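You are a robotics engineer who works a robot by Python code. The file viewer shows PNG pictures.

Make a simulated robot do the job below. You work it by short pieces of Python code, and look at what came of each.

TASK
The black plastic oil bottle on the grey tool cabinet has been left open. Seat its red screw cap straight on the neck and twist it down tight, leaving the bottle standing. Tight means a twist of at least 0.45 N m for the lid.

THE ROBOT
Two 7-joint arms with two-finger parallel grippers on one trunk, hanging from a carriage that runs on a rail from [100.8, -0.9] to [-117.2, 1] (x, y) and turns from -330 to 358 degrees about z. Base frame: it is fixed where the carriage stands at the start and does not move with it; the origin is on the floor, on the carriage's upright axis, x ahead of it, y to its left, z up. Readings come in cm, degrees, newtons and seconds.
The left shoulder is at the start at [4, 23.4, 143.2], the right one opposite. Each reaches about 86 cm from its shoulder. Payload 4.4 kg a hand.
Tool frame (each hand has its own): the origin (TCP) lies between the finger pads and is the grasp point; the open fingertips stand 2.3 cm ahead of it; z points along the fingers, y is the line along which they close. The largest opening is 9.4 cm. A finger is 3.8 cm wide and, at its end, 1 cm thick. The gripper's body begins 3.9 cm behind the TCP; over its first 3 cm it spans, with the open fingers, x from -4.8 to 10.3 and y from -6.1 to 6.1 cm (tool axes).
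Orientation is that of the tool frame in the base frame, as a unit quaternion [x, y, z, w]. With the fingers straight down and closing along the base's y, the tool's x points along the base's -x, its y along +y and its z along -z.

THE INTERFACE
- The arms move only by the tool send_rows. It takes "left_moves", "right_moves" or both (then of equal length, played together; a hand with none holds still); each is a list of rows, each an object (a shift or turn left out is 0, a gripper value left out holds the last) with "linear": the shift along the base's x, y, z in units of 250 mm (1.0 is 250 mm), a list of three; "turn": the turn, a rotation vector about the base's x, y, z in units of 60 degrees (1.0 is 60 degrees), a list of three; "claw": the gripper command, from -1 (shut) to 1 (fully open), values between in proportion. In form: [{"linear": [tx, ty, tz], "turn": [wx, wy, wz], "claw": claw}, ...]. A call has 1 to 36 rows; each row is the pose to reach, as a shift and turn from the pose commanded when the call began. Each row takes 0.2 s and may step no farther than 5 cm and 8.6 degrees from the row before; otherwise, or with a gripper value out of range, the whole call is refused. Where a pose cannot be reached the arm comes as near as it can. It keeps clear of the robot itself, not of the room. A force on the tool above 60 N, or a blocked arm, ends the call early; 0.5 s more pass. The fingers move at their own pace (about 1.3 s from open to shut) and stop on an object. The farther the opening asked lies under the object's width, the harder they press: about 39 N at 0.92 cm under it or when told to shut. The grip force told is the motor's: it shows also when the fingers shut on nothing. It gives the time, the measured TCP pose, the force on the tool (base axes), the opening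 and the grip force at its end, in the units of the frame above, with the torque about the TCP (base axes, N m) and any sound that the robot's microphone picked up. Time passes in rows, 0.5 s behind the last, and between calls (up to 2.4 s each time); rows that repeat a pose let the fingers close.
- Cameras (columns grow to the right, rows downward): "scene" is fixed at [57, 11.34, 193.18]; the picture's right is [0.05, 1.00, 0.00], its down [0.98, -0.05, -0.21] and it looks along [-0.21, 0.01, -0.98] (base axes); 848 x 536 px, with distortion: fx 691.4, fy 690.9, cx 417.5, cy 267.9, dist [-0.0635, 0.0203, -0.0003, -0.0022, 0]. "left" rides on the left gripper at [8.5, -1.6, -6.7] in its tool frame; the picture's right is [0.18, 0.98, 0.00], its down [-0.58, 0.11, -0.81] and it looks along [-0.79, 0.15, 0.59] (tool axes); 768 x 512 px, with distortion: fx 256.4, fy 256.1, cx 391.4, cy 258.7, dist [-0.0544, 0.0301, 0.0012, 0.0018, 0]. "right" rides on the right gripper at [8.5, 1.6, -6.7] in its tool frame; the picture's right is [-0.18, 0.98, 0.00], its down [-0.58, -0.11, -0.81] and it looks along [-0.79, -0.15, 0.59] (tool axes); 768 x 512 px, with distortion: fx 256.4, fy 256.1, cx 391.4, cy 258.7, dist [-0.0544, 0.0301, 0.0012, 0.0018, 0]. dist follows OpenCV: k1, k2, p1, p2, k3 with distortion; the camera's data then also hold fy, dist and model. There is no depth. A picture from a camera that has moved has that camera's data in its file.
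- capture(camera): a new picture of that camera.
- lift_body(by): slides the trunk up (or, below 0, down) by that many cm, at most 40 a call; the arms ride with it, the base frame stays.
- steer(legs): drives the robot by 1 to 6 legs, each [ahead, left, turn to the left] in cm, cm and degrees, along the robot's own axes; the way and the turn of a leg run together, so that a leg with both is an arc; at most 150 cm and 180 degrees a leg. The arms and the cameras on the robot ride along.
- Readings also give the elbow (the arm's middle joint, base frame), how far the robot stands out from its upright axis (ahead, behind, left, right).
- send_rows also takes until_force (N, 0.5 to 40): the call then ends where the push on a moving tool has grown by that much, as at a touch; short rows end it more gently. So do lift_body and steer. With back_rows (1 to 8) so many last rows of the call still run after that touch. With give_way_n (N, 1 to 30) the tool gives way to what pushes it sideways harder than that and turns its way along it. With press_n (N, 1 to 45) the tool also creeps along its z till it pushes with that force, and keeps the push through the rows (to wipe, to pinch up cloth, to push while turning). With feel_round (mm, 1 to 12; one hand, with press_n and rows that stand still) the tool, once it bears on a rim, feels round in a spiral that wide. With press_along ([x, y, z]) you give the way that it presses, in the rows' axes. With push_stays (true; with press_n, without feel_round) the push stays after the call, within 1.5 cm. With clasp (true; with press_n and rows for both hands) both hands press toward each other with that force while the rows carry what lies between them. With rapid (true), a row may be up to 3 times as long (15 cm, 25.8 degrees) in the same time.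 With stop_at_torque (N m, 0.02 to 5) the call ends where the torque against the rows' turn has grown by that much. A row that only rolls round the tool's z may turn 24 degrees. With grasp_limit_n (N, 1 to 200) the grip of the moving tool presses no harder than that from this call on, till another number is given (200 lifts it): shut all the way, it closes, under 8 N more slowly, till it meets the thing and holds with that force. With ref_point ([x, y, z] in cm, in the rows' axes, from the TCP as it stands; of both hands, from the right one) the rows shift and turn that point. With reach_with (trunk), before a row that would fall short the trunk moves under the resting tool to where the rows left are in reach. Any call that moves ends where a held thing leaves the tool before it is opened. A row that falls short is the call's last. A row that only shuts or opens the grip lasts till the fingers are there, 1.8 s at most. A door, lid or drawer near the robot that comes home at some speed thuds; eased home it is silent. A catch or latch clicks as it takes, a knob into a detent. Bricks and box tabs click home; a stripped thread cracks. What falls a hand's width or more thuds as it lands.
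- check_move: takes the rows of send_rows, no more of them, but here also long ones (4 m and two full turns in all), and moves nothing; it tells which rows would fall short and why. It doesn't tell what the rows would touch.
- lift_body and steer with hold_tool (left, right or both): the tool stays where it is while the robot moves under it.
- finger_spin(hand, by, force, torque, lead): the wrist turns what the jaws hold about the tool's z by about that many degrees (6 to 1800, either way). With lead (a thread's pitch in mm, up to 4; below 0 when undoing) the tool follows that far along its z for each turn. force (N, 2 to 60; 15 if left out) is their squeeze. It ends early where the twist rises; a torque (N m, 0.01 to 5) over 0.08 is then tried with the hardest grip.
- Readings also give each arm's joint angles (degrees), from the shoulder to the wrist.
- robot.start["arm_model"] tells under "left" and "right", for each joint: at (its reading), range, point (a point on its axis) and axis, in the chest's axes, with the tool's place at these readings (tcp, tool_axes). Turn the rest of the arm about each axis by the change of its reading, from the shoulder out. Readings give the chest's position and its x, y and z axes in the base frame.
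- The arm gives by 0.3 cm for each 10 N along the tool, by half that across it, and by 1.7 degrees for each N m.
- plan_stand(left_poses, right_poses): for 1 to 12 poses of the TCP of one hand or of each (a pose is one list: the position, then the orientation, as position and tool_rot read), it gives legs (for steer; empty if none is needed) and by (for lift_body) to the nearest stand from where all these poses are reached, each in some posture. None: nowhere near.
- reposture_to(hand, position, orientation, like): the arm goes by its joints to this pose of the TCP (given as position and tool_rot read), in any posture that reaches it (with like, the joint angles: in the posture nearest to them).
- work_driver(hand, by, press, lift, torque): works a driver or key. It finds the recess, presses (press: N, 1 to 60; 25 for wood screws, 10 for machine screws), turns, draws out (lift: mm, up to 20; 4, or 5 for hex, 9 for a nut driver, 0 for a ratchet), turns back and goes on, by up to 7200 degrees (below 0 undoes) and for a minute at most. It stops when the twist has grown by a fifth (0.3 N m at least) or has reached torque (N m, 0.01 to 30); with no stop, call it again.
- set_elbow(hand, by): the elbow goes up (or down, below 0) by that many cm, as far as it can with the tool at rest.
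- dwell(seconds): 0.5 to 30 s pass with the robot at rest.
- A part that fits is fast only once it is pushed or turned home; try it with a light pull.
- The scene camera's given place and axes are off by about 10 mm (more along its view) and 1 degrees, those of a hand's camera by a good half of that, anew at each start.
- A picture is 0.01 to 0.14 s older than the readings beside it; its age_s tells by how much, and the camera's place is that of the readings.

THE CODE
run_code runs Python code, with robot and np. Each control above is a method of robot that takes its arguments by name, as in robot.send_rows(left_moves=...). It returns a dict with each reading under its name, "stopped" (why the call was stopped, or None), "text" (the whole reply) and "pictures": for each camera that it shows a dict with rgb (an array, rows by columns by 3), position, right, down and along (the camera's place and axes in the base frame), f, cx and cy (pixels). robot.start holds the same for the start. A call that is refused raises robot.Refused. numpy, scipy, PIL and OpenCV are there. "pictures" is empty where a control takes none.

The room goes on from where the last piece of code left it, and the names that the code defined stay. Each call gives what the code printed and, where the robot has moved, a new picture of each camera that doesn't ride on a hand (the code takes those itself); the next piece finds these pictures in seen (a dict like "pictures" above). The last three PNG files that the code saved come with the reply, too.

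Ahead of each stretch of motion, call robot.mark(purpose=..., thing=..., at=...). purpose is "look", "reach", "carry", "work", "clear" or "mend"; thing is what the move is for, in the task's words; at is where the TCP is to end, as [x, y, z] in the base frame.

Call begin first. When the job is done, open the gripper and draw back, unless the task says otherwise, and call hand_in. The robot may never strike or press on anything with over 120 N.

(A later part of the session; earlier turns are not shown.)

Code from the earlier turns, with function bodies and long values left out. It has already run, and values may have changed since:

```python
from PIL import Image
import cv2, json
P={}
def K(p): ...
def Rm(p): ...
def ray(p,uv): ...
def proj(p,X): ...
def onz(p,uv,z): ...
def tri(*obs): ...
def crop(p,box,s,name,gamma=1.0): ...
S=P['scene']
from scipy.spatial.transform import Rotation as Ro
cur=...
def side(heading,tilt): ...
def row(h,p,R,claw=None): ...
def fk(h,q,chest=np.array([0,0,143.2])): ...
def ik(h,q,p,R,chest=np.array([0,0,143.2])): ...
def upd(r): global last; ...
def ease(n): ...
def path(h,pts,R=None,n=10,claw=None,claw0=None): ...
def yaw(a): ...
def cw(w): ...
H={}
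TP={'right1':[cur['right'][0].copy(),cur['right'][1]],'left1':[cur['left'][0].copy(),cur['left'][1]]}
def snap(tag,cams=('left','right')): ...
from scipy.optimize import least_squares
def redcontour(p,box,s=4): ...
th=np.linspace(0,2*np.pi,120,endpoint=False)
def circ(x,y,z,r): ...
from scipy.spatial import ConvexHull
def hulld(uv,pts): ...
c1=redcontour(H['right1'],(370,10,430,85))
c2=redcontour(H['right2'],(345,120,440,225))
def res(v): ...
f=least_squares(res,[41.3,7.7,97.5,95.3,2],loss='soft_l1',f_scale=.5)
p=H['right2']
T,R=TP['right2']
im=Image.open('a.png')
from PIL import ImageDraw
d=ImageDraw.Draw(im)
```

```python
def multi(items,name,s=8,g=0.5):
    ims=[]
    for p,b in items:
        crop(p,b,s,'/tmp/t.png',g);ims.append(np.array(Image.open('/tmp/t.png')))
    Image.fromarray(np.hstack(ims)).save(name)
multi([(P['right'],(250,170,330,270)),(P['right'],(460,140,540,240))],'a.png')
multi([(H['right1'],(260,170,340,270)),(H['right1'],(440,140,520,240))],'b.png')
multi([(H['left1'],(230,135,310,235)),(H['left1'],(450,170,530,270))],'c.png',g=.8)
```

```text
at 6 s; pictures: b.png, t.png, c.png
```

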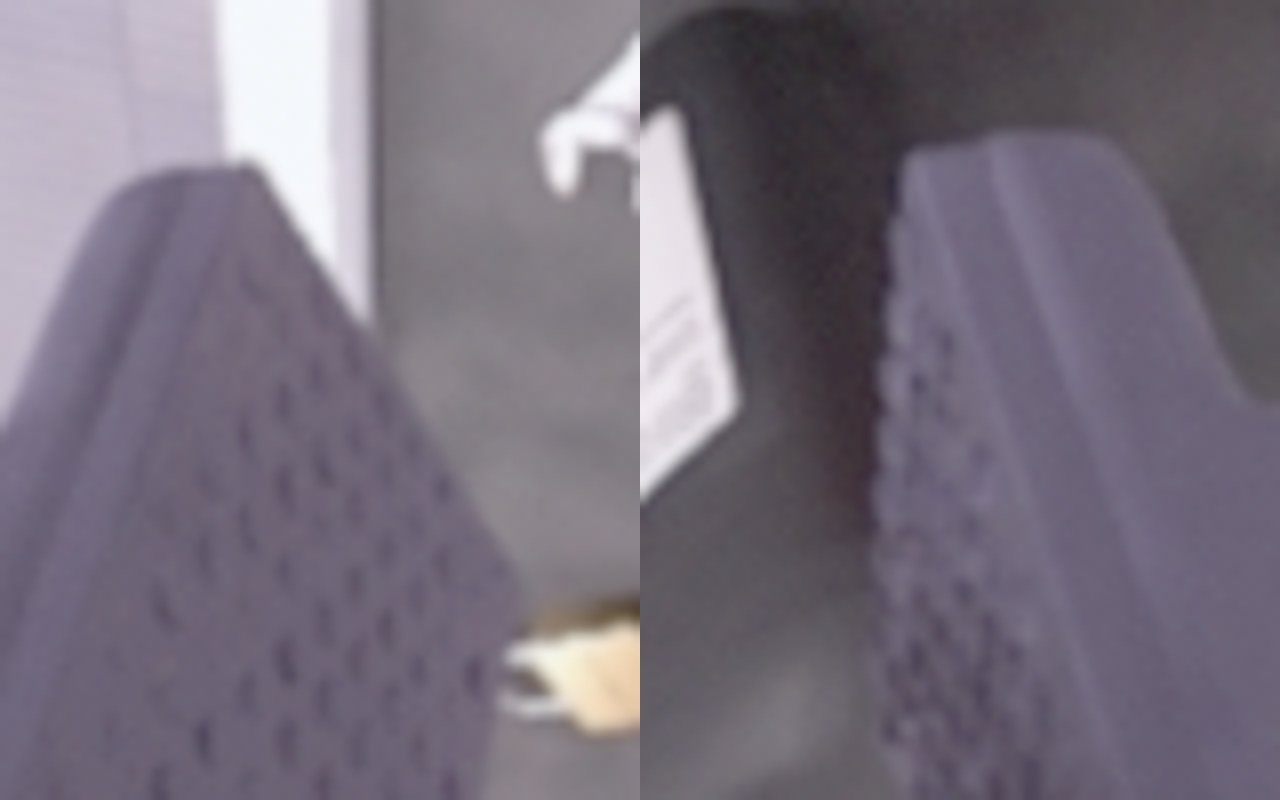

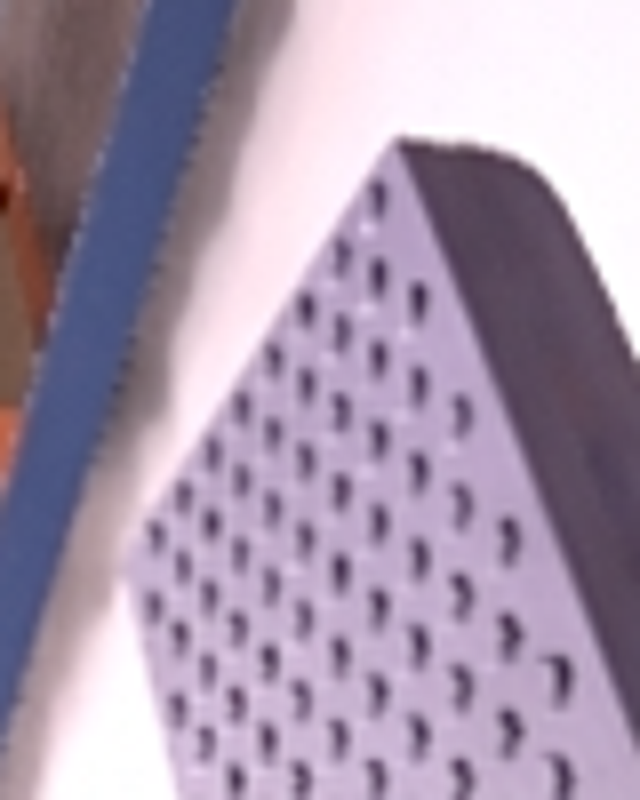

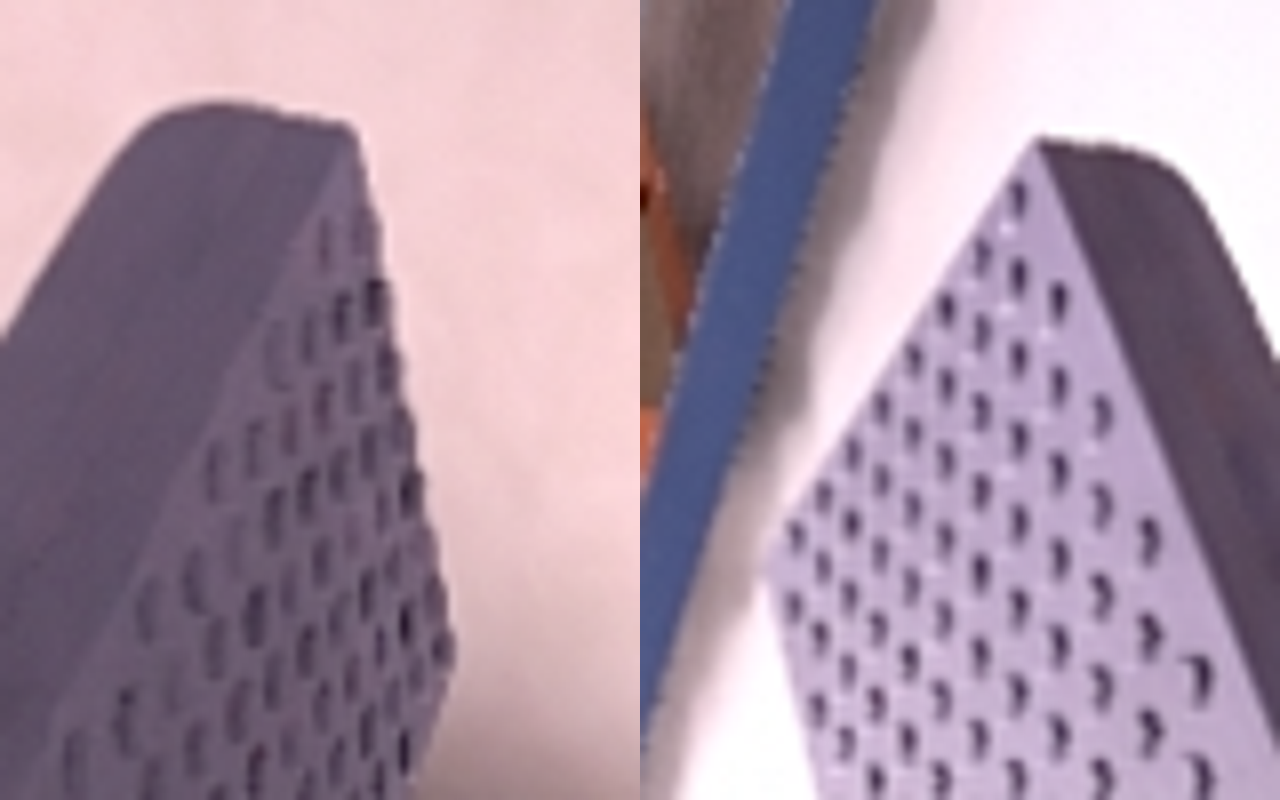

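```python
H['left0']=P['left'];H['right0']=P['right'];H['scene0']=S
TP['left0']=[np.array(robot.start['left_position'],float),Ro.from_quat(robot.start['left_tool_rot'])]
TP['right0']=[np.array(robot.start['right_position'],float),Ro.from_quat(robot.start['right_tool_rot'])]
def corr(p,d):
    R=Rm(p);q=dict(p);q['position']=p['position']+R.T@d[:3]
    R2=Ro.from_rotvec(np.radians(d[3:6])).as_matrix()@R
    q['right'],q['down'],q['along']=R2;return q
def cam(n,D): return corr(H[n],D[0] if n[0]=='l' else D[1] if n[0]=='r' else D[2])
fing=[('left1',9.4,1,-1,(273.9,150.1),1),('left1',9.4,-1,-1,(286.4,218),1),('left1',9.4,1,1,(499.1,186.75),1),('left1',9.4,-1,1,(464.75,239.75),1),
('right1',7.49,1,-1,(291,189.75),1),('right1',7.49,-1,-1,(325.1,243),1),('right1',7.49,1,1,(473,158.25),1),('right1',7.49,-1,1,(468.5,222),.3),
('right0',9.42,1,-1,(273,193),.5),('right0',9.42,-1,-1,(309,244),.5),('right0',9.42,1,1,(499,155.5),.5)]
scr={'left1':[(215.5,313.5),(303.5,320),(490.5,333),(556,337.5)],'right1':[(207,349.5),(270,346.5),(456.5,336.5),(547.5,330.5)]}
W={'ring':[('right1',(384.4,117.6)),('right2',(367.2,253.3)),('left0',(82.5,263.3)),('scene0',(377,365.5))],
   'cap':[('right1',(400.2,50.2)),('right2',(390,185.7)),('scene0',(374,307))],
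   'neck':[('right1',(457,284)),('left1',(349.7,249.3)),('scene0',(468.5,409.2))]}
def bres(v):
    D=v[:18].reshape(3,6);w,zt,dy=v[18:21];sx,sz,s1,s2=v[21:25];X=v[25:].reshape(-1,3)
    o=[D[:2,:3].ravel()/.35,D[:2,3:].ravel()/.4,D[2,:3]/.8,D[2,3:]/.7,[(w-1.9)/.1,(zt-2.3)/.07,dy/.1]]
    for n,op,a,b,uv,wt in fing:
        T,R=TP[n];o.append((proj(cam(n,D),T+R.apply([a*w,b*(op/2+dy),zt]))[0]-uv)*wt/.7)
    for n,u in scr.items():
        T,R=TP[n];o.append((proj(cam(n,D),T+R.apply([[sx,y,sz] for y in(-s2,-s1,s1,s2)]))-u).ravel()/1)
    for i,k in enumerate(W):
        for n,uv in W[k]: o.append((proj(cam(n,D),X[i])[0]-uv)/1)
    T,R=TP['left1']
    for b,uv in[(-1,(454,291)),(1,(538.5,306))]:
        o.append((proj(cam('scene0',D),T+R.apply([-1.9,b*5.2,2.3]))[0]-uv)/1.5)
    return np.concatenate(o)
v0=np.r_[np.zeros(18),1.9,2.3,0,3,-3.9,2,4,49,7.8,97,41.2,7.7,98,56,18.2,116.6]
f=least_squares(bres,v0);D=f.x[:18].reshape(3,6);vb=f.x
sd=np.sqrt(np.diag(np.linalg.inv(f.jac.T@f.jac)))
print(D.round(2),f.x[18:25].round(2),f.x[25:].reshape(-1,3).round(2),sd[25:].round(2),f.fun.round(1),sep='\n')
def res(v):
    X=np.r_[circ(v[0],v[1],v[2],v[4]-.1),circ(v[0],v[1],v[2]-.15,v[4]),circ(v[0],v[1],v[3],v[4])]
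    return np.r_[hulld(proj(cam('right1',D),X),c1),hulld(proj(cam('right2',D),X),c2)]
f=least_squares(res,[41.3,7.7,97.5,95.3,2],loss='soft_l1',f_scale=.5);print(f.x,np.std(f.fun));capfit=f.x
```

```text
[[ 0.23  0.52  0.26  0.01 -0.18 -0.12]
 [ 0.3   0.12  0.31  0.52  0.44 -0.12]
 [ 0.48  0.01  1.23  0.28 -0.88 -0.07]]
[ 1.89  2.3   0.13  2.62 -4.88  2.2   4.01]
[[ 49.83   8.1   96.67]
 [ 41.88   8.06  97.83]
 [ 56.39  18.42 117.06]]
[0.12 0.07 0.14 0.14 0.06 0.2  0.12 0.09 0.14]
[ 0.7  1.5  0.7  0.9  0.3  0.9  0.  -0.4 -0.3  1.3  1.1 -0.3  0.6  0.
  1.5  0.4 -1.3 -0.1 -0.1  0.1  1.3  0.2  0.5  0.2 -0.1 -0.1 -0.4  0.2
  0.5 -0.3 -1.6 -1.  -1.1 -0.6  0.2 -0.1  0.8  1.   1.3  1.7  1.6  1.9
  0.8 -0.4 -0.   0.1  0.3  0.3  0.1 -0.3 -0.5 -0.2  0.7  0.3  0.4  0.1
 -0.3 -0.3 -0.6 -0.1  0.4 -0.   0.3 -0.1 -0.5  0.4  0.   0.1 -0.1 -0.2
  0.   0.4 -0.  -0.3  0.4  0.3 -0.4  0.1 -0.6 -0.1  0.1 -0.9  0.8]
[41.86280709  8.03201081 97.97261884 95.68684631  1.95912427] 0.6685559147733362
at 6 s; pictures: none, as the robot has not moved
```

```python
rows=path('right',[[41.87,8.05,101],[41.87,8.05,98.45]],yaw(25),4,claw=cw(6.0))
rows+= [dict(rows[-1],claw=-1)]
r=upd(robot.send_rows(right_moves=rows))
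snap('3',['right'])
```

```text
time: 7.9
left_position: [40.6, 24.0, 107.95]
left_tool_rot: [0.103, 0.838, -0.066, 0.532]
left_ft_force: [0.5, -0.5, 1.4]
left_wrist_torque: [-0.01, 0.0, -0.01]
left_grip_width: 9.4
left_grasp_force: 0.1
left_joint angles: [-19.4, 17.6, -3.6, 128.5, 15.7, -41.8, 0.4]
left_elbow: [-5.02, 34.46, 108.41]
right_position: [41.94, 8.06, 98.3]
right_tool_rot: [-0.217, 0.976, 0.001, -0.001]
right_ft_force: [-0.1, 0.4, -0.5]
right_wrist_torque: [0.0, 0.0, -0.05]
right_grip_width: 3.8
right_grasp_force: 39.0
right_joint angles: [62.5, 3.1, -103.1, 81.9, -116.3, 73.2, -119.1]
right_elbow: [36.86, -22.19, 125.56]
right joints allow a turn about the tool's z of: [320.0, -60.0]
trunk travel left (down, up): [-56.9, 20.1]
robot x, y, heading: [0.13, -0.3, 0.1]
stands out: [47.2, 12.0, 41.2, 30.0]
chest position: [-0.04, 0.04, 143.25]
chest axes: [[1.0, 0.0, 0.0], [0.0, 1.0, 0.0], [0.0, 0.0, 1.0]]
at 8 s; pictures: scene, right3.png
```

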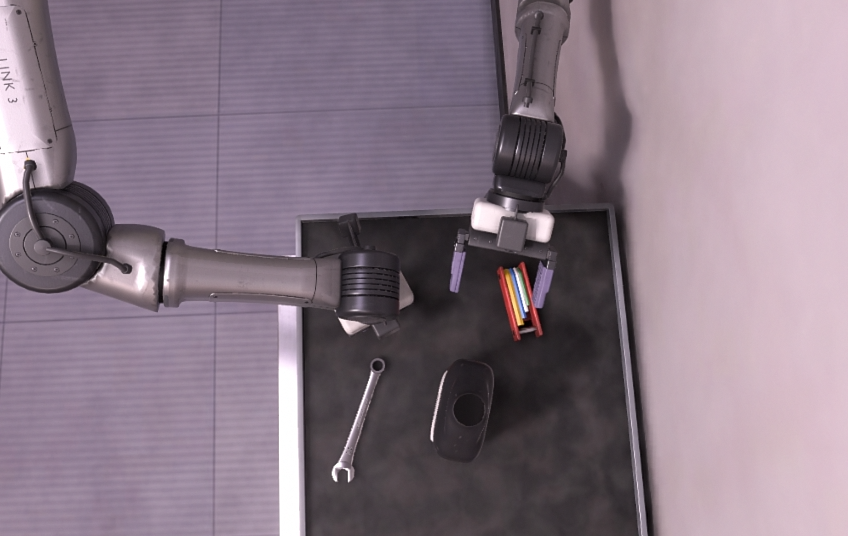

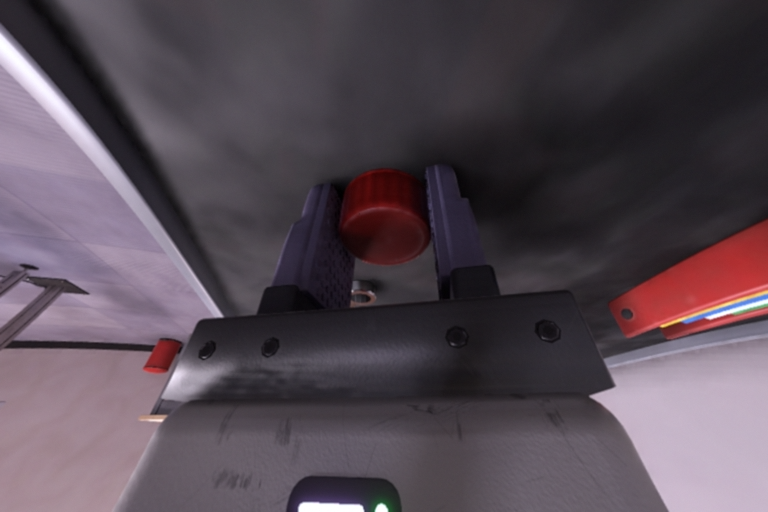

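```python
c3=redcontour(H['right3'],(330,155,445,275))
def capX(v): return np.r_[circ(v[0],v[1],v[2],v[4]-.1),circ(v[0],v[1],v[2]-.15,v[4]),circ(v[0],v[1],v[3],v[4])]
f=least_squares(lambda v:np.r_[hulld(proj(cam('right2',D),capX(v)),c2),hulld(proj(cam('right3',D),capX(v)),c3)],capfit,loss='soft_l1',f_scale=.5);print(f.x,np.std(f.fun))
Sc=cam('scene0',D)
def sc(u,v): return (400+u/7-.5,335+v/7-.5)
for nm,pts,z in [('label',[(332,250),(235,745)],105),('right',[(658,320),(640,480),(600,700),(575,790)],111),('ends',[(430,170),(600,200),(290,850),(480,890)],110)]:
    print(nm,[onz(Sc,sc(*u),z).round(2) for u in pts])
R1=cam('right1',D)
def rc(u,v): return (390+u/6-.5,130+v/6-.5)
print(tri((Sc,sc(335,250)),(R1,rc(374,362))),tri((Sc,sc(236,745)),(R1,rc(133,620))))
L1=cam('left1',D)
N=np.array([56.39,18.42,117.06])
im=Image.fromarray((255*(H['left1']['rgb']/255.)**.7).astype(np.uint8)).crop((280,0,480,280)).resize((800,1120),Image.BICUBIC);d=ImageDraw.Draw(im)
crop(S,(400,335,530,485),7,'a.png',0.55);im2=Image.open('a.png');d2=ImageDraw.Draw(im2)
def body(z,hd=-13,a=5.9,b=3.05,n=4):
    x=a*np.sign(np.cos(th))*np.abs(np.cos(th))**(2/n);y=b*np.sign(np.sin(th))*np.abs(np.sin(th))**(2/n)
    return Ro.from_euler('z',hd,degrees=True).apply(np.c_[x,y,0*x])+[N[0],N[1],z]
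for X in [body(97),body(101),body(105),body(110),circ(*N,1.75)]:
    d.line([tuple(u) for u in (proj(L1,X)-[280,0]+.5)*4],fill='yellow')
    d2.line([tuple(u) for u in (proj(Sc,X)-[400,335]+.5)*7],fill='yellow')
im.save('b.png');im2.save('a.png')
```

```text
[41.58325243  7.90139223 98.35569952 96.17845678  1.85612389] 2.658012578110855
label [array([ 51.46,  17.08, 105.  ]), array([ 59.99,  14.88, 105.  ])]
right [array([ 53.26,  22.07, 111.  ]), array([ 55.86,  21.58, 111.  ]), array([ 59.38,  20.68, 111.  ]), array([ 60.79,  20.17, 111.  ])]
ends [array([ 50.51,  18.51, 110.  ]), array([ 51.16,  21.35, 110.  ]), array([ 61.54,  15.51, 110.  ]), array([ 62.36,  18.6 , 110.  ])]
(array([ 51.54707739,  17.06261628, 106.7766986 ]), [0.04316973656964623, 0.04316973656964529]) (array([ 59.94145689,  14.74712573, 107.02639838]), [0.07829154320415152, 0.07829154320416705])
at 8 s; pictures: b.png, a.png
```

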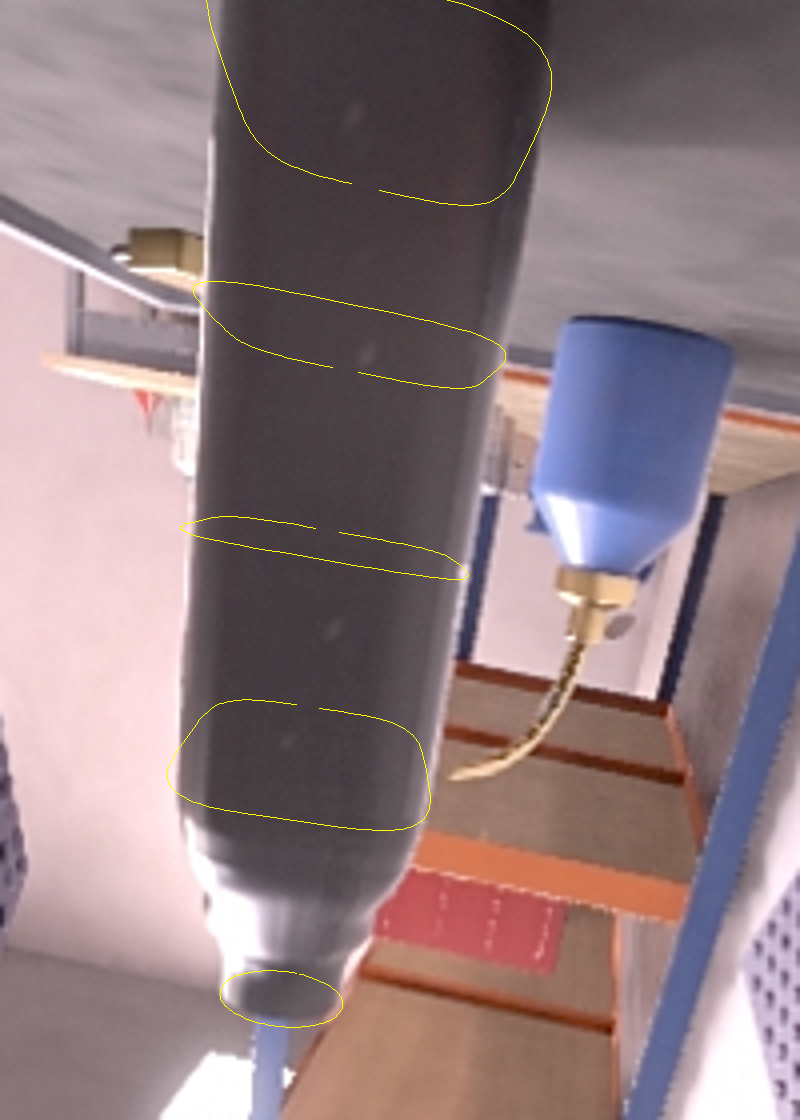

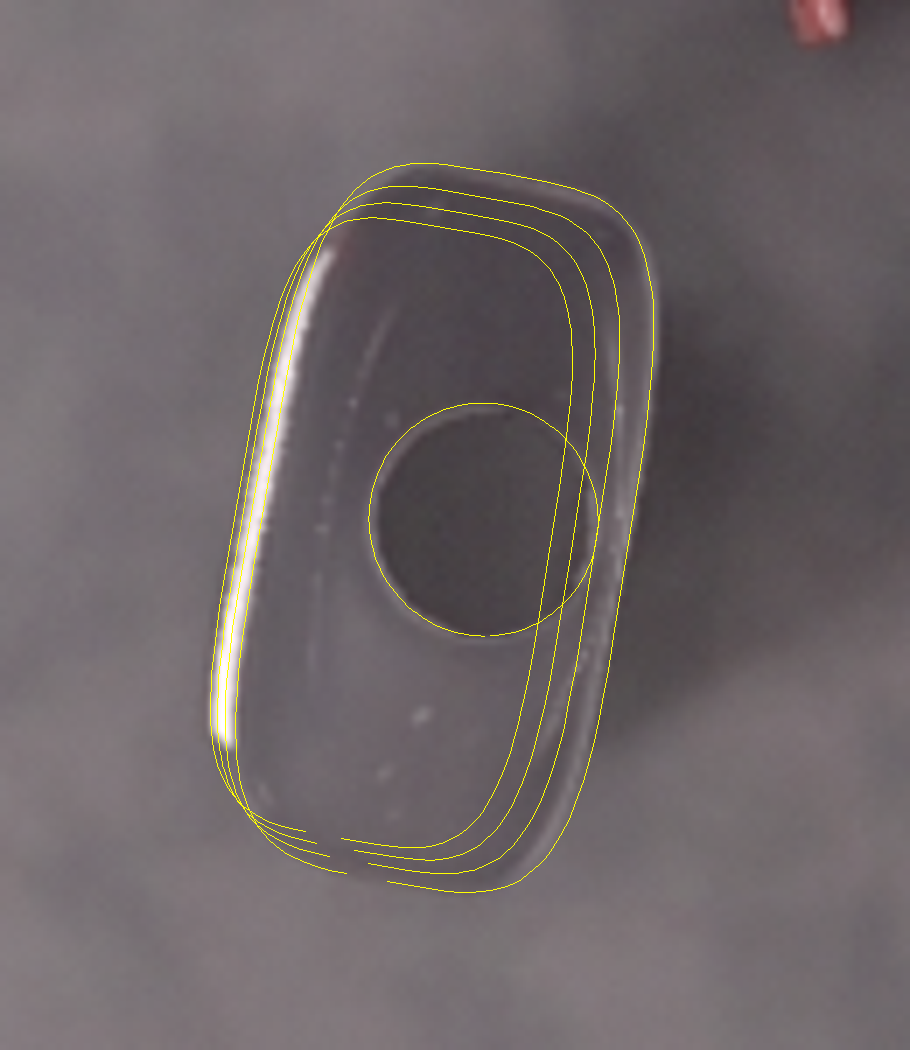

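```python
hd=-14.5;ax=np.array([np.cos(np.radians(hd)),np.sin(np.radians(hd)),0])
G=np.array([56.39,18.47,107])-4.3*ax
rr=path('right',[[41.9,8.05,122],[43,9,126],[56.4,18.42,123.7]],yaw(25),18)
lr=[row('left',*cur['left'])]*7+path('left',[G-7*ax,G],side(hd,20),11,claw=cw(8.6))
pp=np.array([x['linear'] for x in rr])*25;print(np.linalg.norm(np.diff(np.r_[[[0,0,0]],pp],axis=0),axis=1).max())
ck=robot.check_move(left_moves=lr,right_moves=rr);print(ck['text'])
if 'every row' in ck['text']:
    robot.mark(purpose='carry',thing='red screw cap',at=[56.4,18.42,123.7])
    r=upd(robot.send_rows(left_moves=lr,right_moves=rr))
    snap('4')
```

```text
2.9338841031271143
every row is in reach
time: 12.0
left_position: [52.27, 19.49, 107.19]
left_tool_rot: [0.102, 0.813, -0.071, 0.569]
left_ft_force: [-0.3, 0.0, 0.0]
left_wrist_torque: [-0.01, -0.02, 0.01]
left_grip_width: 8.61
left_grasp_force: 0.1
left_joint angles: [-1.3, 11.2, -9.8, 110.1, 12.5, -36.7, -1.4]
left_elbow: [6.24, 30.36, 106.36]
right_position: [56.43, 18.24, 123.65]
right_tool_rot: [-0.217, 0.976, 0.0, 0.002]
right_ft_force: [0.2, -0.8, -0.6]
right_wrist_torque: [0.02, -0.01, 0.02]
right_grip_width: 3.8
right_grasp_force: 39.1
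right_joint angles: [85.1, -17.7, -87.3, 45.0, -96.5, 89.6, -142.6]
right_elbow: [38.93, -9.12, 140.55]
left joints allow a turn about the tool's z of: [310.0, -60.0]
right joints allow a turn about the tool's z of: [320.0, -30.0]
trunk travel left (down, up): [-56.9, 20.1]
robot x, y, heading: [0.13, -0.3, 0.1]
stands out: [61.6, 9.4, 36.4, 30.7]
chest position: [-0.05, 0.02, 143.24]
chest axes: [[1.0, 0.0, -0.0001], [0.0, 1.0, -0.0002], [0.0001, 0.0002, 1.0]]
at 12 s; pictures: scene, left4.png, right4.png
```

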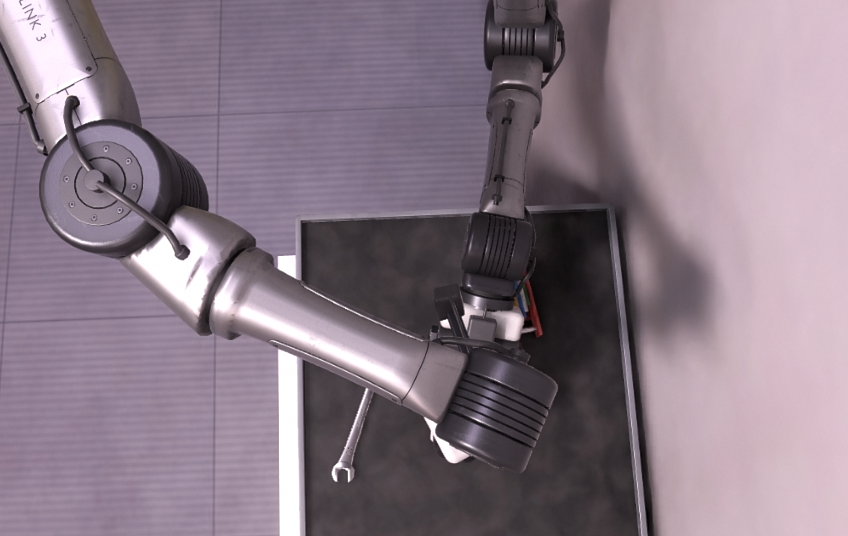

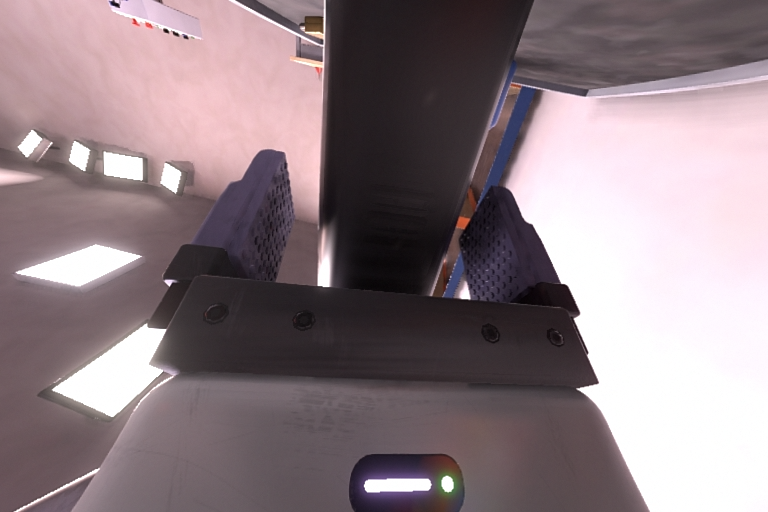

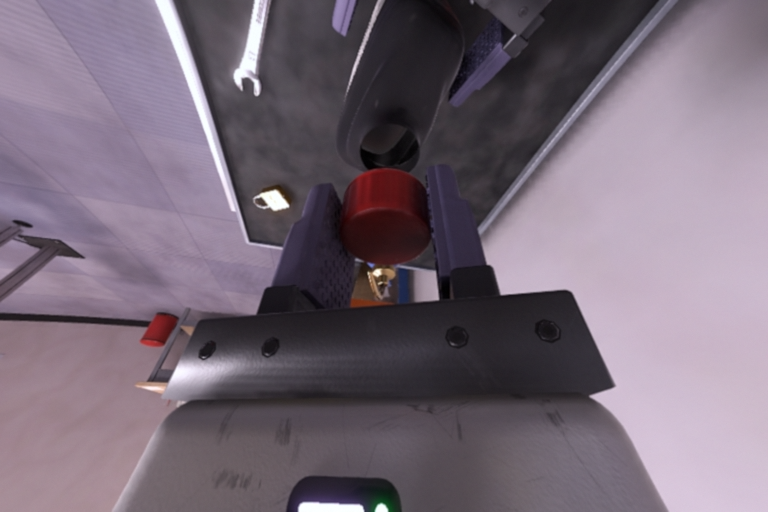

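```python
L4=cam('left4',D);T,R=TP['left4']
edge=[(323,20),(322,100),(320,180),(530,5),(510,65),(480,155),(455,225)]
def res(v):
    X=np.r_[body(98,hd,5.85,v[1]),body(111,hd,5.85,v[1])]+v[0]*np.array([-ax[1],ax[0],0])
    o=[]
    for uv in edge:
        c,d=ray(L4,uv);n=np.array([-d[1],d[0]]);n/=np.linalg.norm(n);s=(X[:,:2]-c[:2])@n
        o.append(s.min() if uv[0]<400 else s.max())
    return o
f=least_squares(res,[0,3]);print(f.x,f.fun.round(2))
C=N+f.x[0]*np.array([-ax[1],ax[0],0]);C[2]=107;print(R.inv().apply(C-T))
```

```text
[0.11437382 2.99225659] [ 0.03 -0.01 -0.02  0.02 -0.01 -0.03  0.02]
[-1.27953137  0.09331996  4.06467424]
at 12 s; pictures: none, as the robot has not moved
```

```python
robot.mark(purpose='reach',thing='black plastic oil bottle',at=[52.3,19.56,107.2])
r=upd(robot.send_rows(left_moves=[{'linear':[0.02/25,0.07/25,0],'claw':cw(7.5)},{'linear':[0.02/25,0.07/25,0],'claw':-1}],grasp_limit_n=22))
snap('5')
crop(H['right5'],(320,100,460,275),6,'a.png',0.5)
```

```text
time: 13.7
left_position: [52.27, 19.52, 107.22]
left_tool_rot: [0.104, 0.813, -0.07, 0.569]
left_ft_force: [-0.8, -0.4, -0.6]
left_wrist_torque: [0.07, -0.03, -0.03]
left_grip_width: 5.66
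left_grasp_force: 19.2
left_joint angles: [-1.3, 11.2, -9.8, 110.1, 12.5, -36.6, -1.5]
left_elbow: [6.08, 30.13, 106.56]
right_position: [56.42, 18.24, 123.67]
right_tool_rot: [-0.217, 0.976, 0.0, 0.002]
right_ft_force: [0.7, 0.6, -0.9]
right_wrist_torque: [0.0, 0.02, 0.02]
right_grip_width: 3.8
right_grasp_force: 39.2
right_joint angles: [85.1, -17.6, -87.2, 45.1, -96.5, 89.6, -142.5]
right_elbow: [38.93, -9.12, 140.55]
left joints allow a turn about the tool's z of: [310.0, -60.0]
trunk travel left (down, up): [-56.9, 20.1]
robot x, y, heading: [0.13, -0.3, 0.1]
stands out: [61.6, 9.4, 36.5, 30.6]
chest position: [-0.04, 0.03, 143.24]
chest axes: [[1.0, 0.0, 0.0], [0.0, 1.0, -0.0001], [0.0, 0.0001, 1.0]]
at 14 s; pictures: scene, left5.png, right5.png, a.png
```

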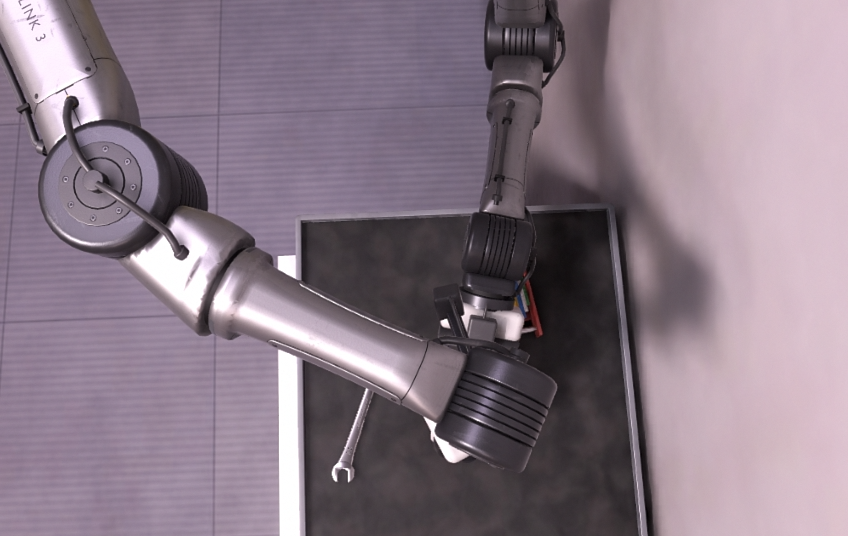

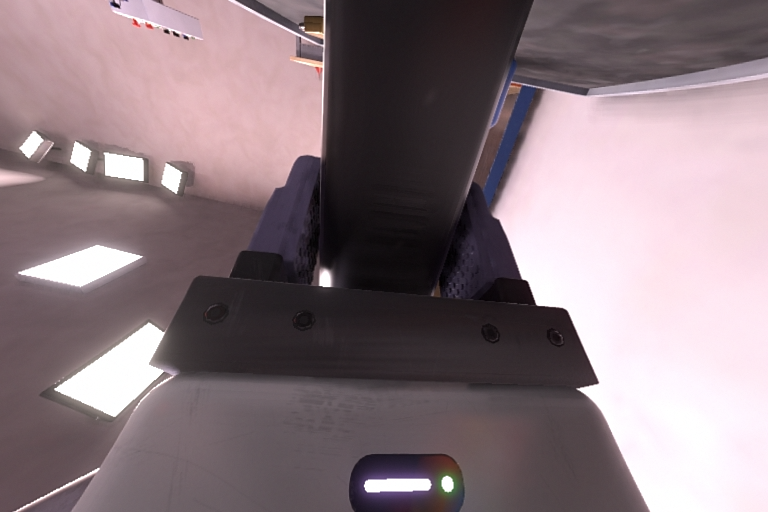

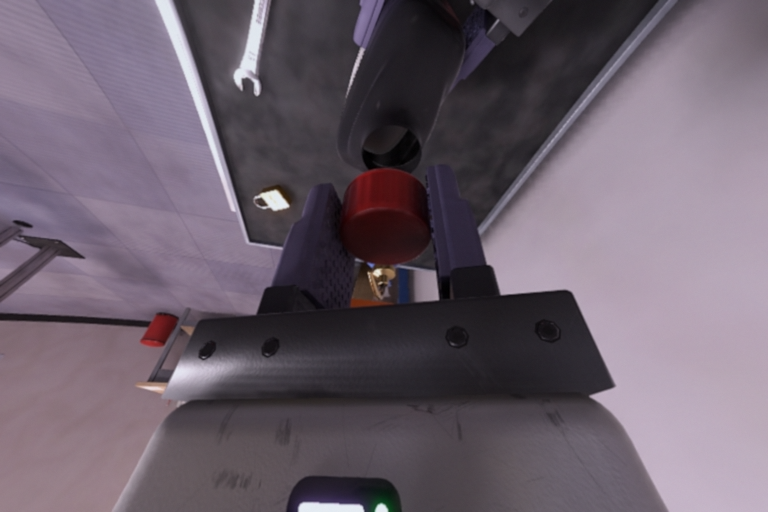

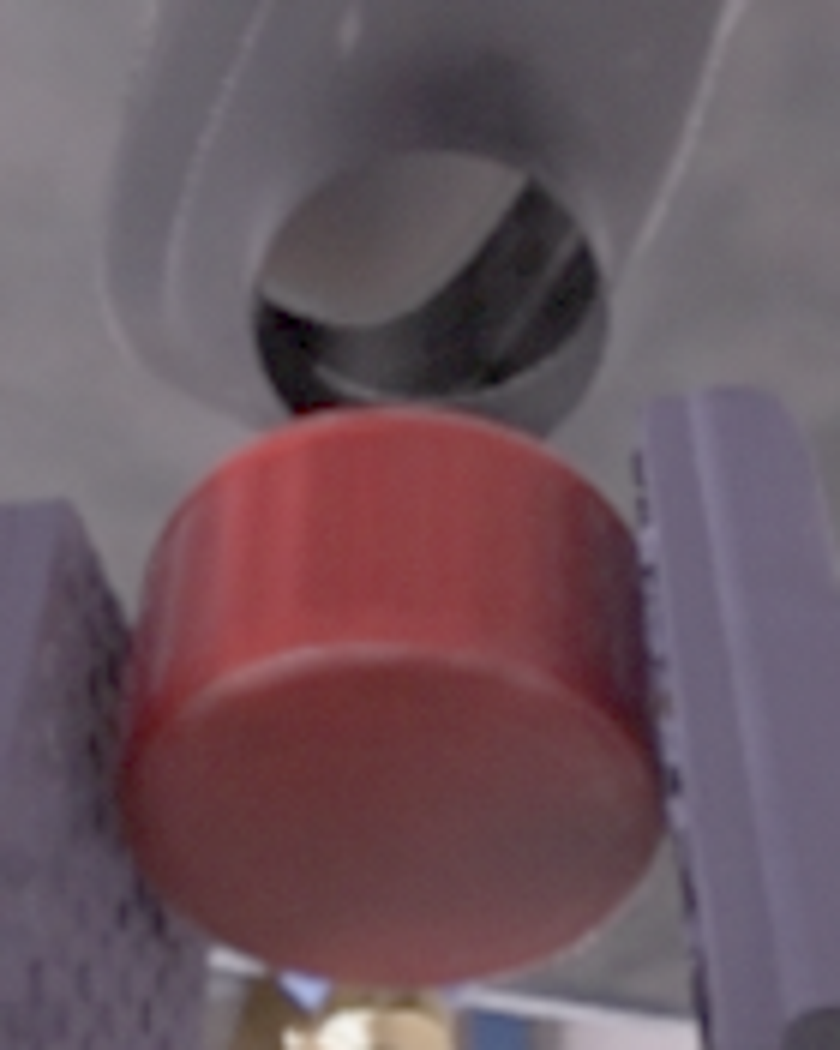

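```python
R5=cam('right5',D);T,R=TP['right5']
cv=lambda L:np.array(L)/6-.5+[320,100]
nk=cv([(252,310),(262,265),(300,205),(360,163),(430,149),(490,158),(530,177),(580,228),(603,280),(607,320),(595,375),(555,428),(262,360),(290,410)])
cb=cv([(165,520),(215,465),(290,422),(400,405),(480,416),(550,445),(610,500)])
ct=cv([(180,708),(250,665),(350,645),(450,652),(540,678),(610,725),(150,880),(220,940),(330,980),(420,987),(520,965),(600,915),(650,845),(120,790),(663,790)])
def cfit(p,pts,z):
    X=np.array([onz(p,u,z) for u in pts])[:,:2]
    f=least_squares(lambda v:np.linalg.norm(X-v[:2],axis=1)-v[2],[56.4,18.4,1.8]);return f.x.round(3),np.std(f.fun).round(3)
print(T)
for z in (116.7,116.9,117.06,117.3): print('neck',z,cfit(R5,nk,z))
for dz in (.3,.45,.6): print('top',dz,cfit(R5,ct,T[2]-dz))
for dz in (2.4,2.6,2.8): print('bot',dz,cfit(R5,cb,T[2]-dz))
sn=[sc(*u) for u in [(374,520),(484,408),(594,520),(484,638),(406,440),(562,440),(406,600),(562,603)]]
print(cfit(Sc,sn,117))
```

```text
[ 56.42  18.24 123.67]
neck 116.7 (array([56.425, 18.506,  1.705]), np.float64(0.012))
neck 116.9 (array([56.304, 18.477,  1.679]), np.float64(0.012))
neck 117.06 (array([56.207, 18.454,  1.659]), np.float64(0.012))
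neck 117.3 (array([56.062, 18.419,  1.629]), np.float64(0.011))
top 0.3 (array([56.219, 18.207,  1.801]), np.float64(0.031))
top 0.45 (array([56.394, 18.244,  1.84 ]), np.float64(0.032))
top 0.6 (array([56.569, 18.281,  1.88 ]), np.float64(0.032))
bot 2.4 (array([56.125, 18.202,  1.895]), np.float64(0.008))
bot 2.6 (array([56.301, 18.239,  1.938]), np.float64(0.008))
bot 2.8 (array([56.477, 18.276,  1.98 ]), np.float64(0.008))
(array([56.423, 18.438,  1.703]), np.float64(0.021))
at 14 s; pictures: none, as the robot has not moved
```

```python
robot.mark(purpose='carry',thing='red screw cap',at=[56.44,18.49,118.0])
r=upd(robot.send_rows(right_moves=path('right',[[56.44,18.49,122],[56.44,18.49,120.4]],yaw(25),4)))
snap('6',['right'])
crop(H['right6'],(320,100,460,275),6,'a.png',0.5)
im=Image.open('a.png');d=ImageDraw.Draw(im)
for u in (proj(cam('right6',D),circ(56.38,18.5,116.78,1.7))[::4]-[320,100]+.5)*6:d.ellipse([u[0]-1,u[1]-1,u[0]+1,u[1]+1],fill='yellow')
im.save('b.png')
```

```text
time: 14.8
left_position: [52.28, 19.52, 107.22]
left_tool_rot: [0.104, 0.813, -0.07, 0.568]
left_ft_force: [-1.2, -1.2, -0.5]
left_wrist_torque: [0.13, 0.02, 0.0]
left_grip_width: 5.66
left_grasp_force: 19.2
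left_joint angles: [-1.3, 11.2, -9.8, 110.1, 12.5, -36.6, -1.5]
left_elbow: [6.08, 30.13, 106.56]
right_position: [56.43, 18.76, 120.57]
right_tool_rot: [-0.217, 0.976, -0.001, 0.002]
right_ft_force: [-0.7, 0.6, 3.9]
right_wrist_torque: [-0.07, -0.04, -0.03]
right_grip_width: 3.8
right_grasp_force: 39.0
right_joint angles: [82.5, -18.7, -88.9, 43.0, -97.6, 87.2, -143.3]
right_elbow: [38.12, -8.45, 138.92]
right joints allow a turn about the tool's z of: [320.0, -20.0]
trunk travel left (down, up): [-56.9, 20.1]
robot x, y, heading: [0.13, -0.3, 0.1]
stands out: [61.5, 9.4, 36.5, 30.7]
chest position: [-0.03, 0.04, 143.25]
chest axes: [[1.0, 0.0, 0.0001], [0.0, 1.0, 0.0], [-0.0001, 0.0, 1.0]]
at 15 s; pictures: scene, right6.png, a.png, b.png
```

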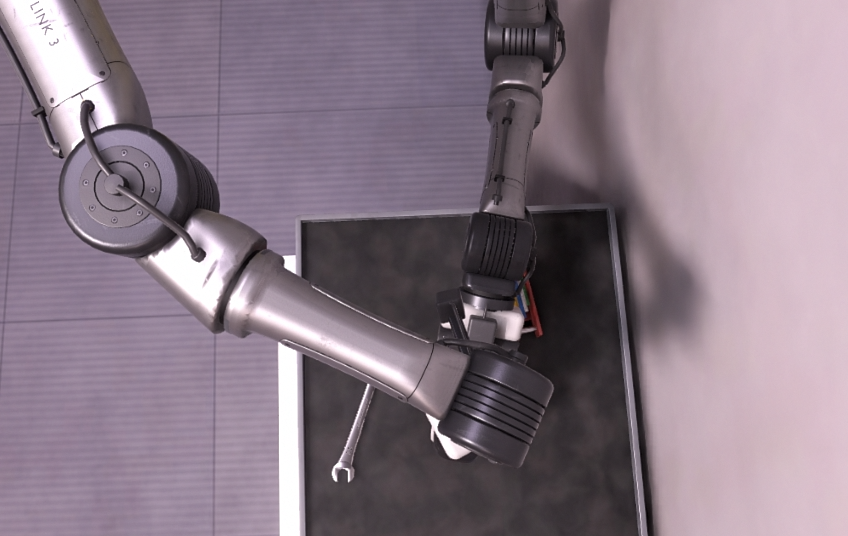

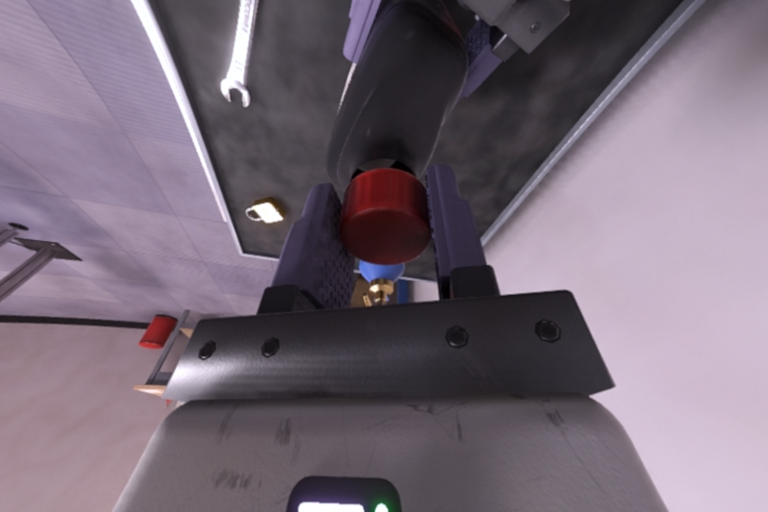

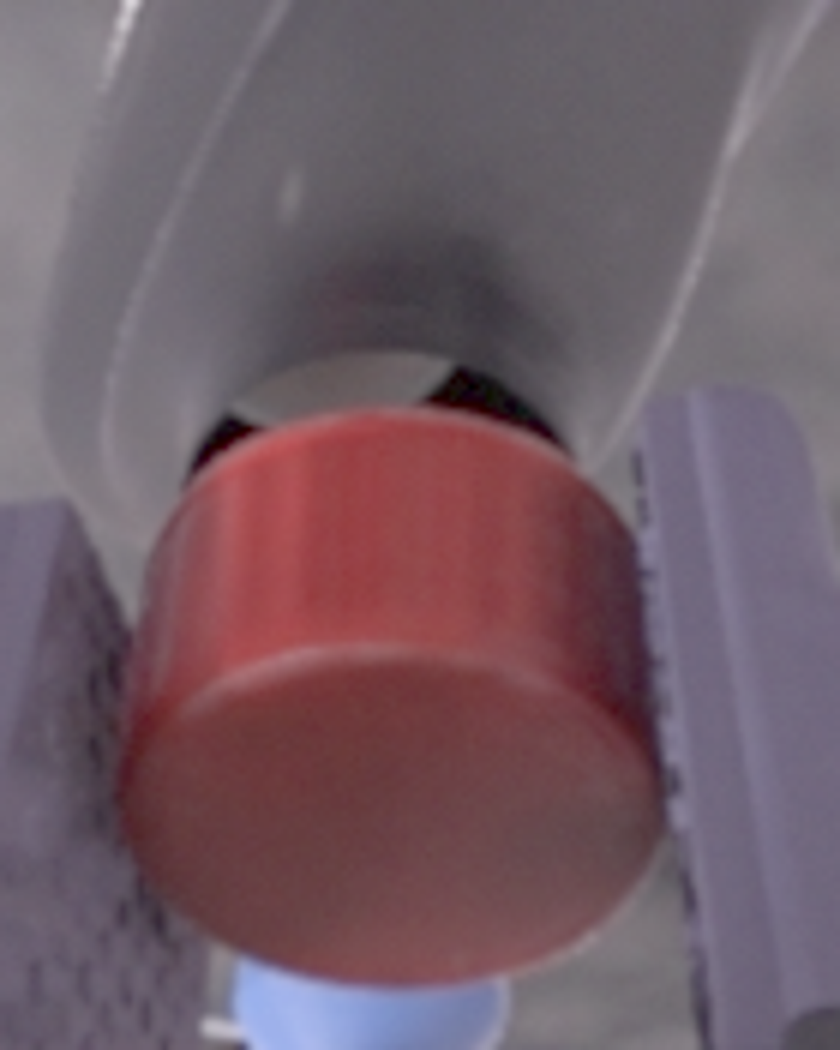

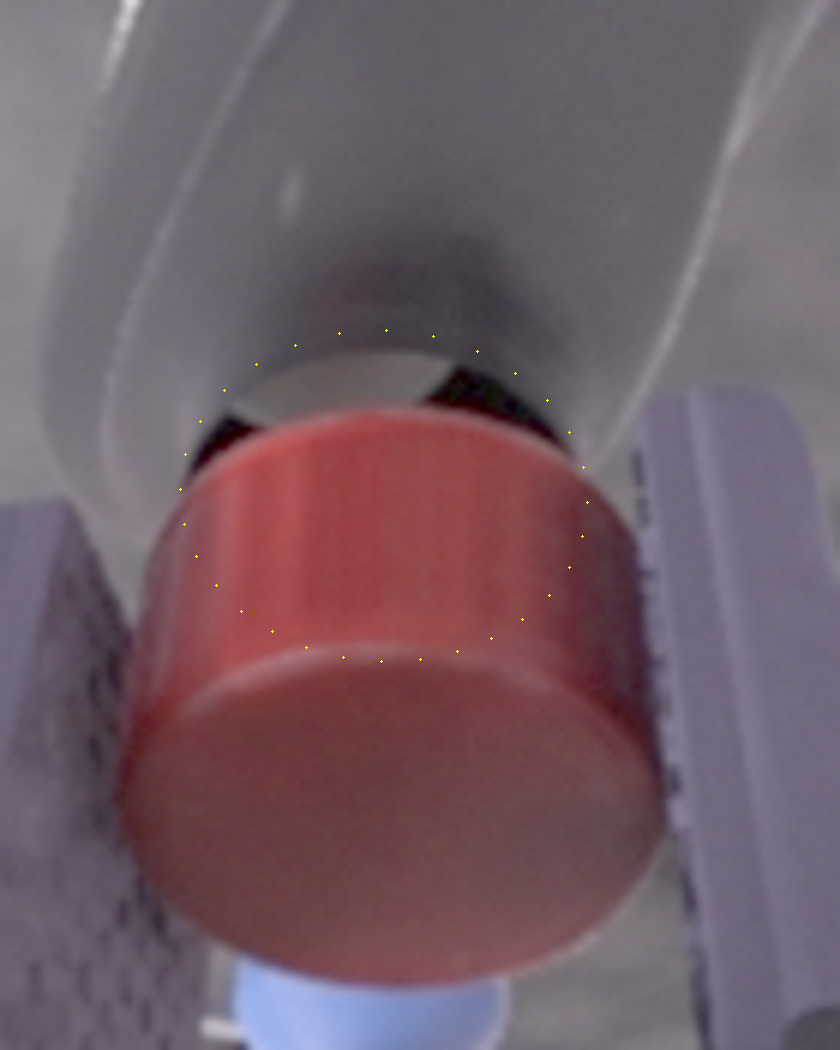

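```python
r=robot.capture(camera='right');print(r['text']);print(H['right6']['position'],r['pictures']['right']['position'],H['right5']['position'])
nk6=cv([(190,475),(205,440),(232,410),(290,370),(340,354),(390,351),(455,364),(500,386),(540,420),(568,455)])
R6=cam('right6',D)
for z in (116.8,117.1,117.4,117.7,118): print(z,cfit(R5,nk,z),cfit(R6,nk6,z),cfit(Sc,sn,z)[0])
print(cfit(R6,cb,cur['right'][0][2]-2.65))
```

```text
taken
[ 47.99  16.56 127.36] [ 47.99  16.56 127.36] [ 48.03  16.18 130.27]
116.8 (array([56.364, 18.492,  1.692]), np.float64(0.012)) (array([56.505, 18.529,  1.659]), np.float64(0.01)) [56.422 18.456  1.708]
117.1 (array([56.183, 18.448,  1.654]), np.float64(0.012)) (array([56.268, 18.483,  1.612]), np.float64(0.01)) [56.424 18.429  1.701]
117.4 (array([56.001, 18.405,  1.616]), np.float64(0.011)) (array([56.031, 18.437,  1.564]), np.float64(0.01)) [56.425 18.403  1.694]
117.7 (array([55.82 , 18.361,  1.578]), np.float64(0.011)) (array([55.793, 18.391,  1.517]), np.float64(0.01)) [56.426 18.376  1.687]
118 (array([55.638, 18.318,  1.54 ]), np.float64(0.011)) (array([55.556, 18.345,  1.469]), np.float64(0.009)) [56.428 18.35   1.681]
(array([56.493, 18.668,  1.99 ]), np.float64(0.008))
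at 15 s; pictures: none, as the robot has not moved
```

```python
r=upd(robot.dwell(seconds=0.5))
for n in ['right0','right1','right2','right3','right4','right5','right6']:
    T,R=TP[n];print(n,R.inv().apply(H[n]['position']-T).round(2))
snap('7',['right']);print(H['right7']['position'])
```

```text
time: 15.3
left_position: [52.28, 19.51, 107.22]
left_tool_rot: [0.104, 0.813, -0.07, 0.569]
left_ft_force: [-0.5, -1.5, 0.2]
left_mean force: [-0.77, -0.38, -0.04]
left_wrist_torque: [0.09, 0.0, -0.02]
left_grip_width: 5.66
left_grasp_force: 18.5
left_joint angles: [-1.3, 11.2, -9.8, 110.2, 12.5, -36.6, -1.5]
left_elbow: [6.08, 30.13, 106.56]
right_position: [56.43, 18.75, 120.57]
right_tool_rot: [-0.217, 0.976, -0.001, 0.002]
right_ft_force: [-0.1, 0.1, 5.6]
right_mean force: [-0.52, -0.1, 4.6]
right_wrist_torque: [-0.06, -0.05, 0.0]
right_grip_width: 3.8
right_grasp_force: 39.3
right_joint angles: [82.5, -18.7, -88.9, 43.0, -97.6, 87.2, -143.2]
right_elbow: [38.12, -8.45, 138.92]
trunk travel left (down, up): [-56.9, 20.1]
robot x, y, heading: [0.13, -0.3, 0.1]
stands out: [61.5, 9.4, 36.5, 30.7]
chest position: [-0.03, 0.04, 143.24]
chest axes: [[1.0, 0.0, 0.0001], [0.0, 1.0, -0.0001], [-0.0001, 0.0001, 1.0]]
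right0 [ 8.6   1.55 -6.7 ]
right1 [ 8.51  1.62 -6.8 ]
right2 [ 8.47  1.68 -6.59]
right3 [ 8.48  1.57 -6.73]
right4 [ 8.45  1.68 -6.64]
right5 [ 8.45  1.68 -6.63]
right6 [ 8.55  1.56 -6.82]
[ 47.99  16.55 127.36]
at 15 s; pictures: scene, right7.png
```

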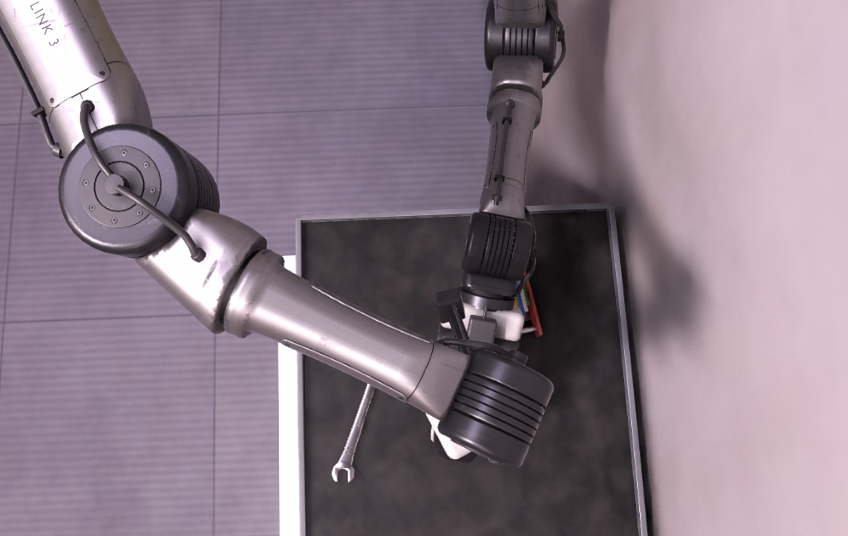

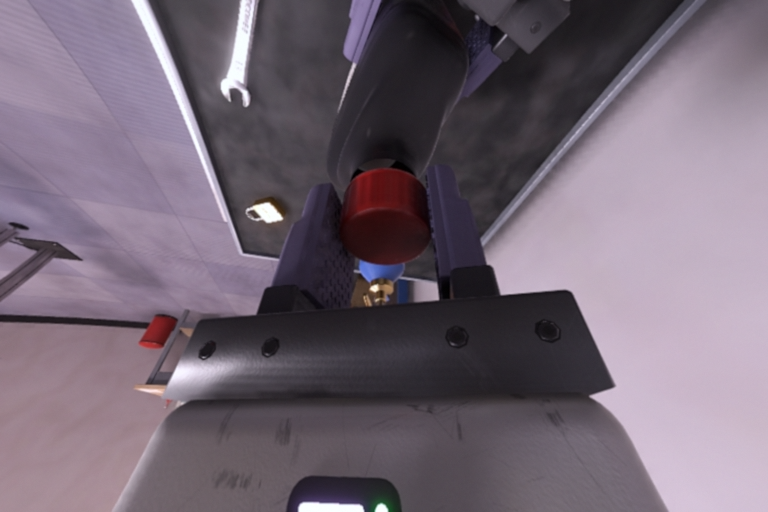

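```python
robot.mark(purpose='carry',thing='red screw cap',at=[56.55,18.56,119.3])
rows=[{'linear':[0.06/25,-0.09/25,0]}]+[{'linear':[0.12/25,-0.18/25,0]}]*6
r=upd(robot.send_rows(right_moves=rows,press_n=6))
snap('8',['right']);print(H['right8']['position'])
crop(H['right8'],(320,100,460,275),6,'a.png',0.5)
```

```text
time: 17.0
left_position: [52.28, 19.52, 107.22]
left_tool_rot: [0.104, 0.812, -0.07, 0.57]
left_ft_force: [-0.7, -1.6, -0.3]
left_mean force: [-0.49, -0.81, -0.04]
left_wrist_torque: [0.1, -0.01, -0.02]
left_grip_width: 5.66
left_grasp_force: 19.3
left_joint angles: [-1.3, 11.3, -9.9, 110.1, 12.5, -36.6, -1.5]
left_elbow: [6.08, 30.13, 106.56]
right_position: [56.42, 18.49, 119.67]
right_tool_rot: [-0.217, 0.976, 0.0, 0.002]
right_ft_force: [0.5, -0.6, -0.4]
right_mean force: [0.2, 0.35, -0.24]
right_wrist_torque: [0.01, 0.01, 0.04]
right_grip_width: 3.8
right_grasp_force: 38.4
right_joint angles: [81.6, -18.5, -89.4, 42.8, -98.0, 86.3, -143.6]
right_elbow: [38.24, -8.59, 138.35]
right joints allow a turn about the tool's z of: [320.0, -20.0]
trunk travel left (down, up): [-56.9, 20.1]
robot x, y, heading: [0.13, -0.3, 0.1]
stands out: [61.6, 9.4, 36.5, 30.7]
chest position: [-0.04, 0.03, 143.24]
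chest axes: [[1.0, 0.0, 0.0], [0.0, 1.0, -0.0001], [0.0, 0.0001, 1.0]]
[ 47.96  16.29 126.2 ]
at 17 s; pictures: scene, right8.png, a.png
```

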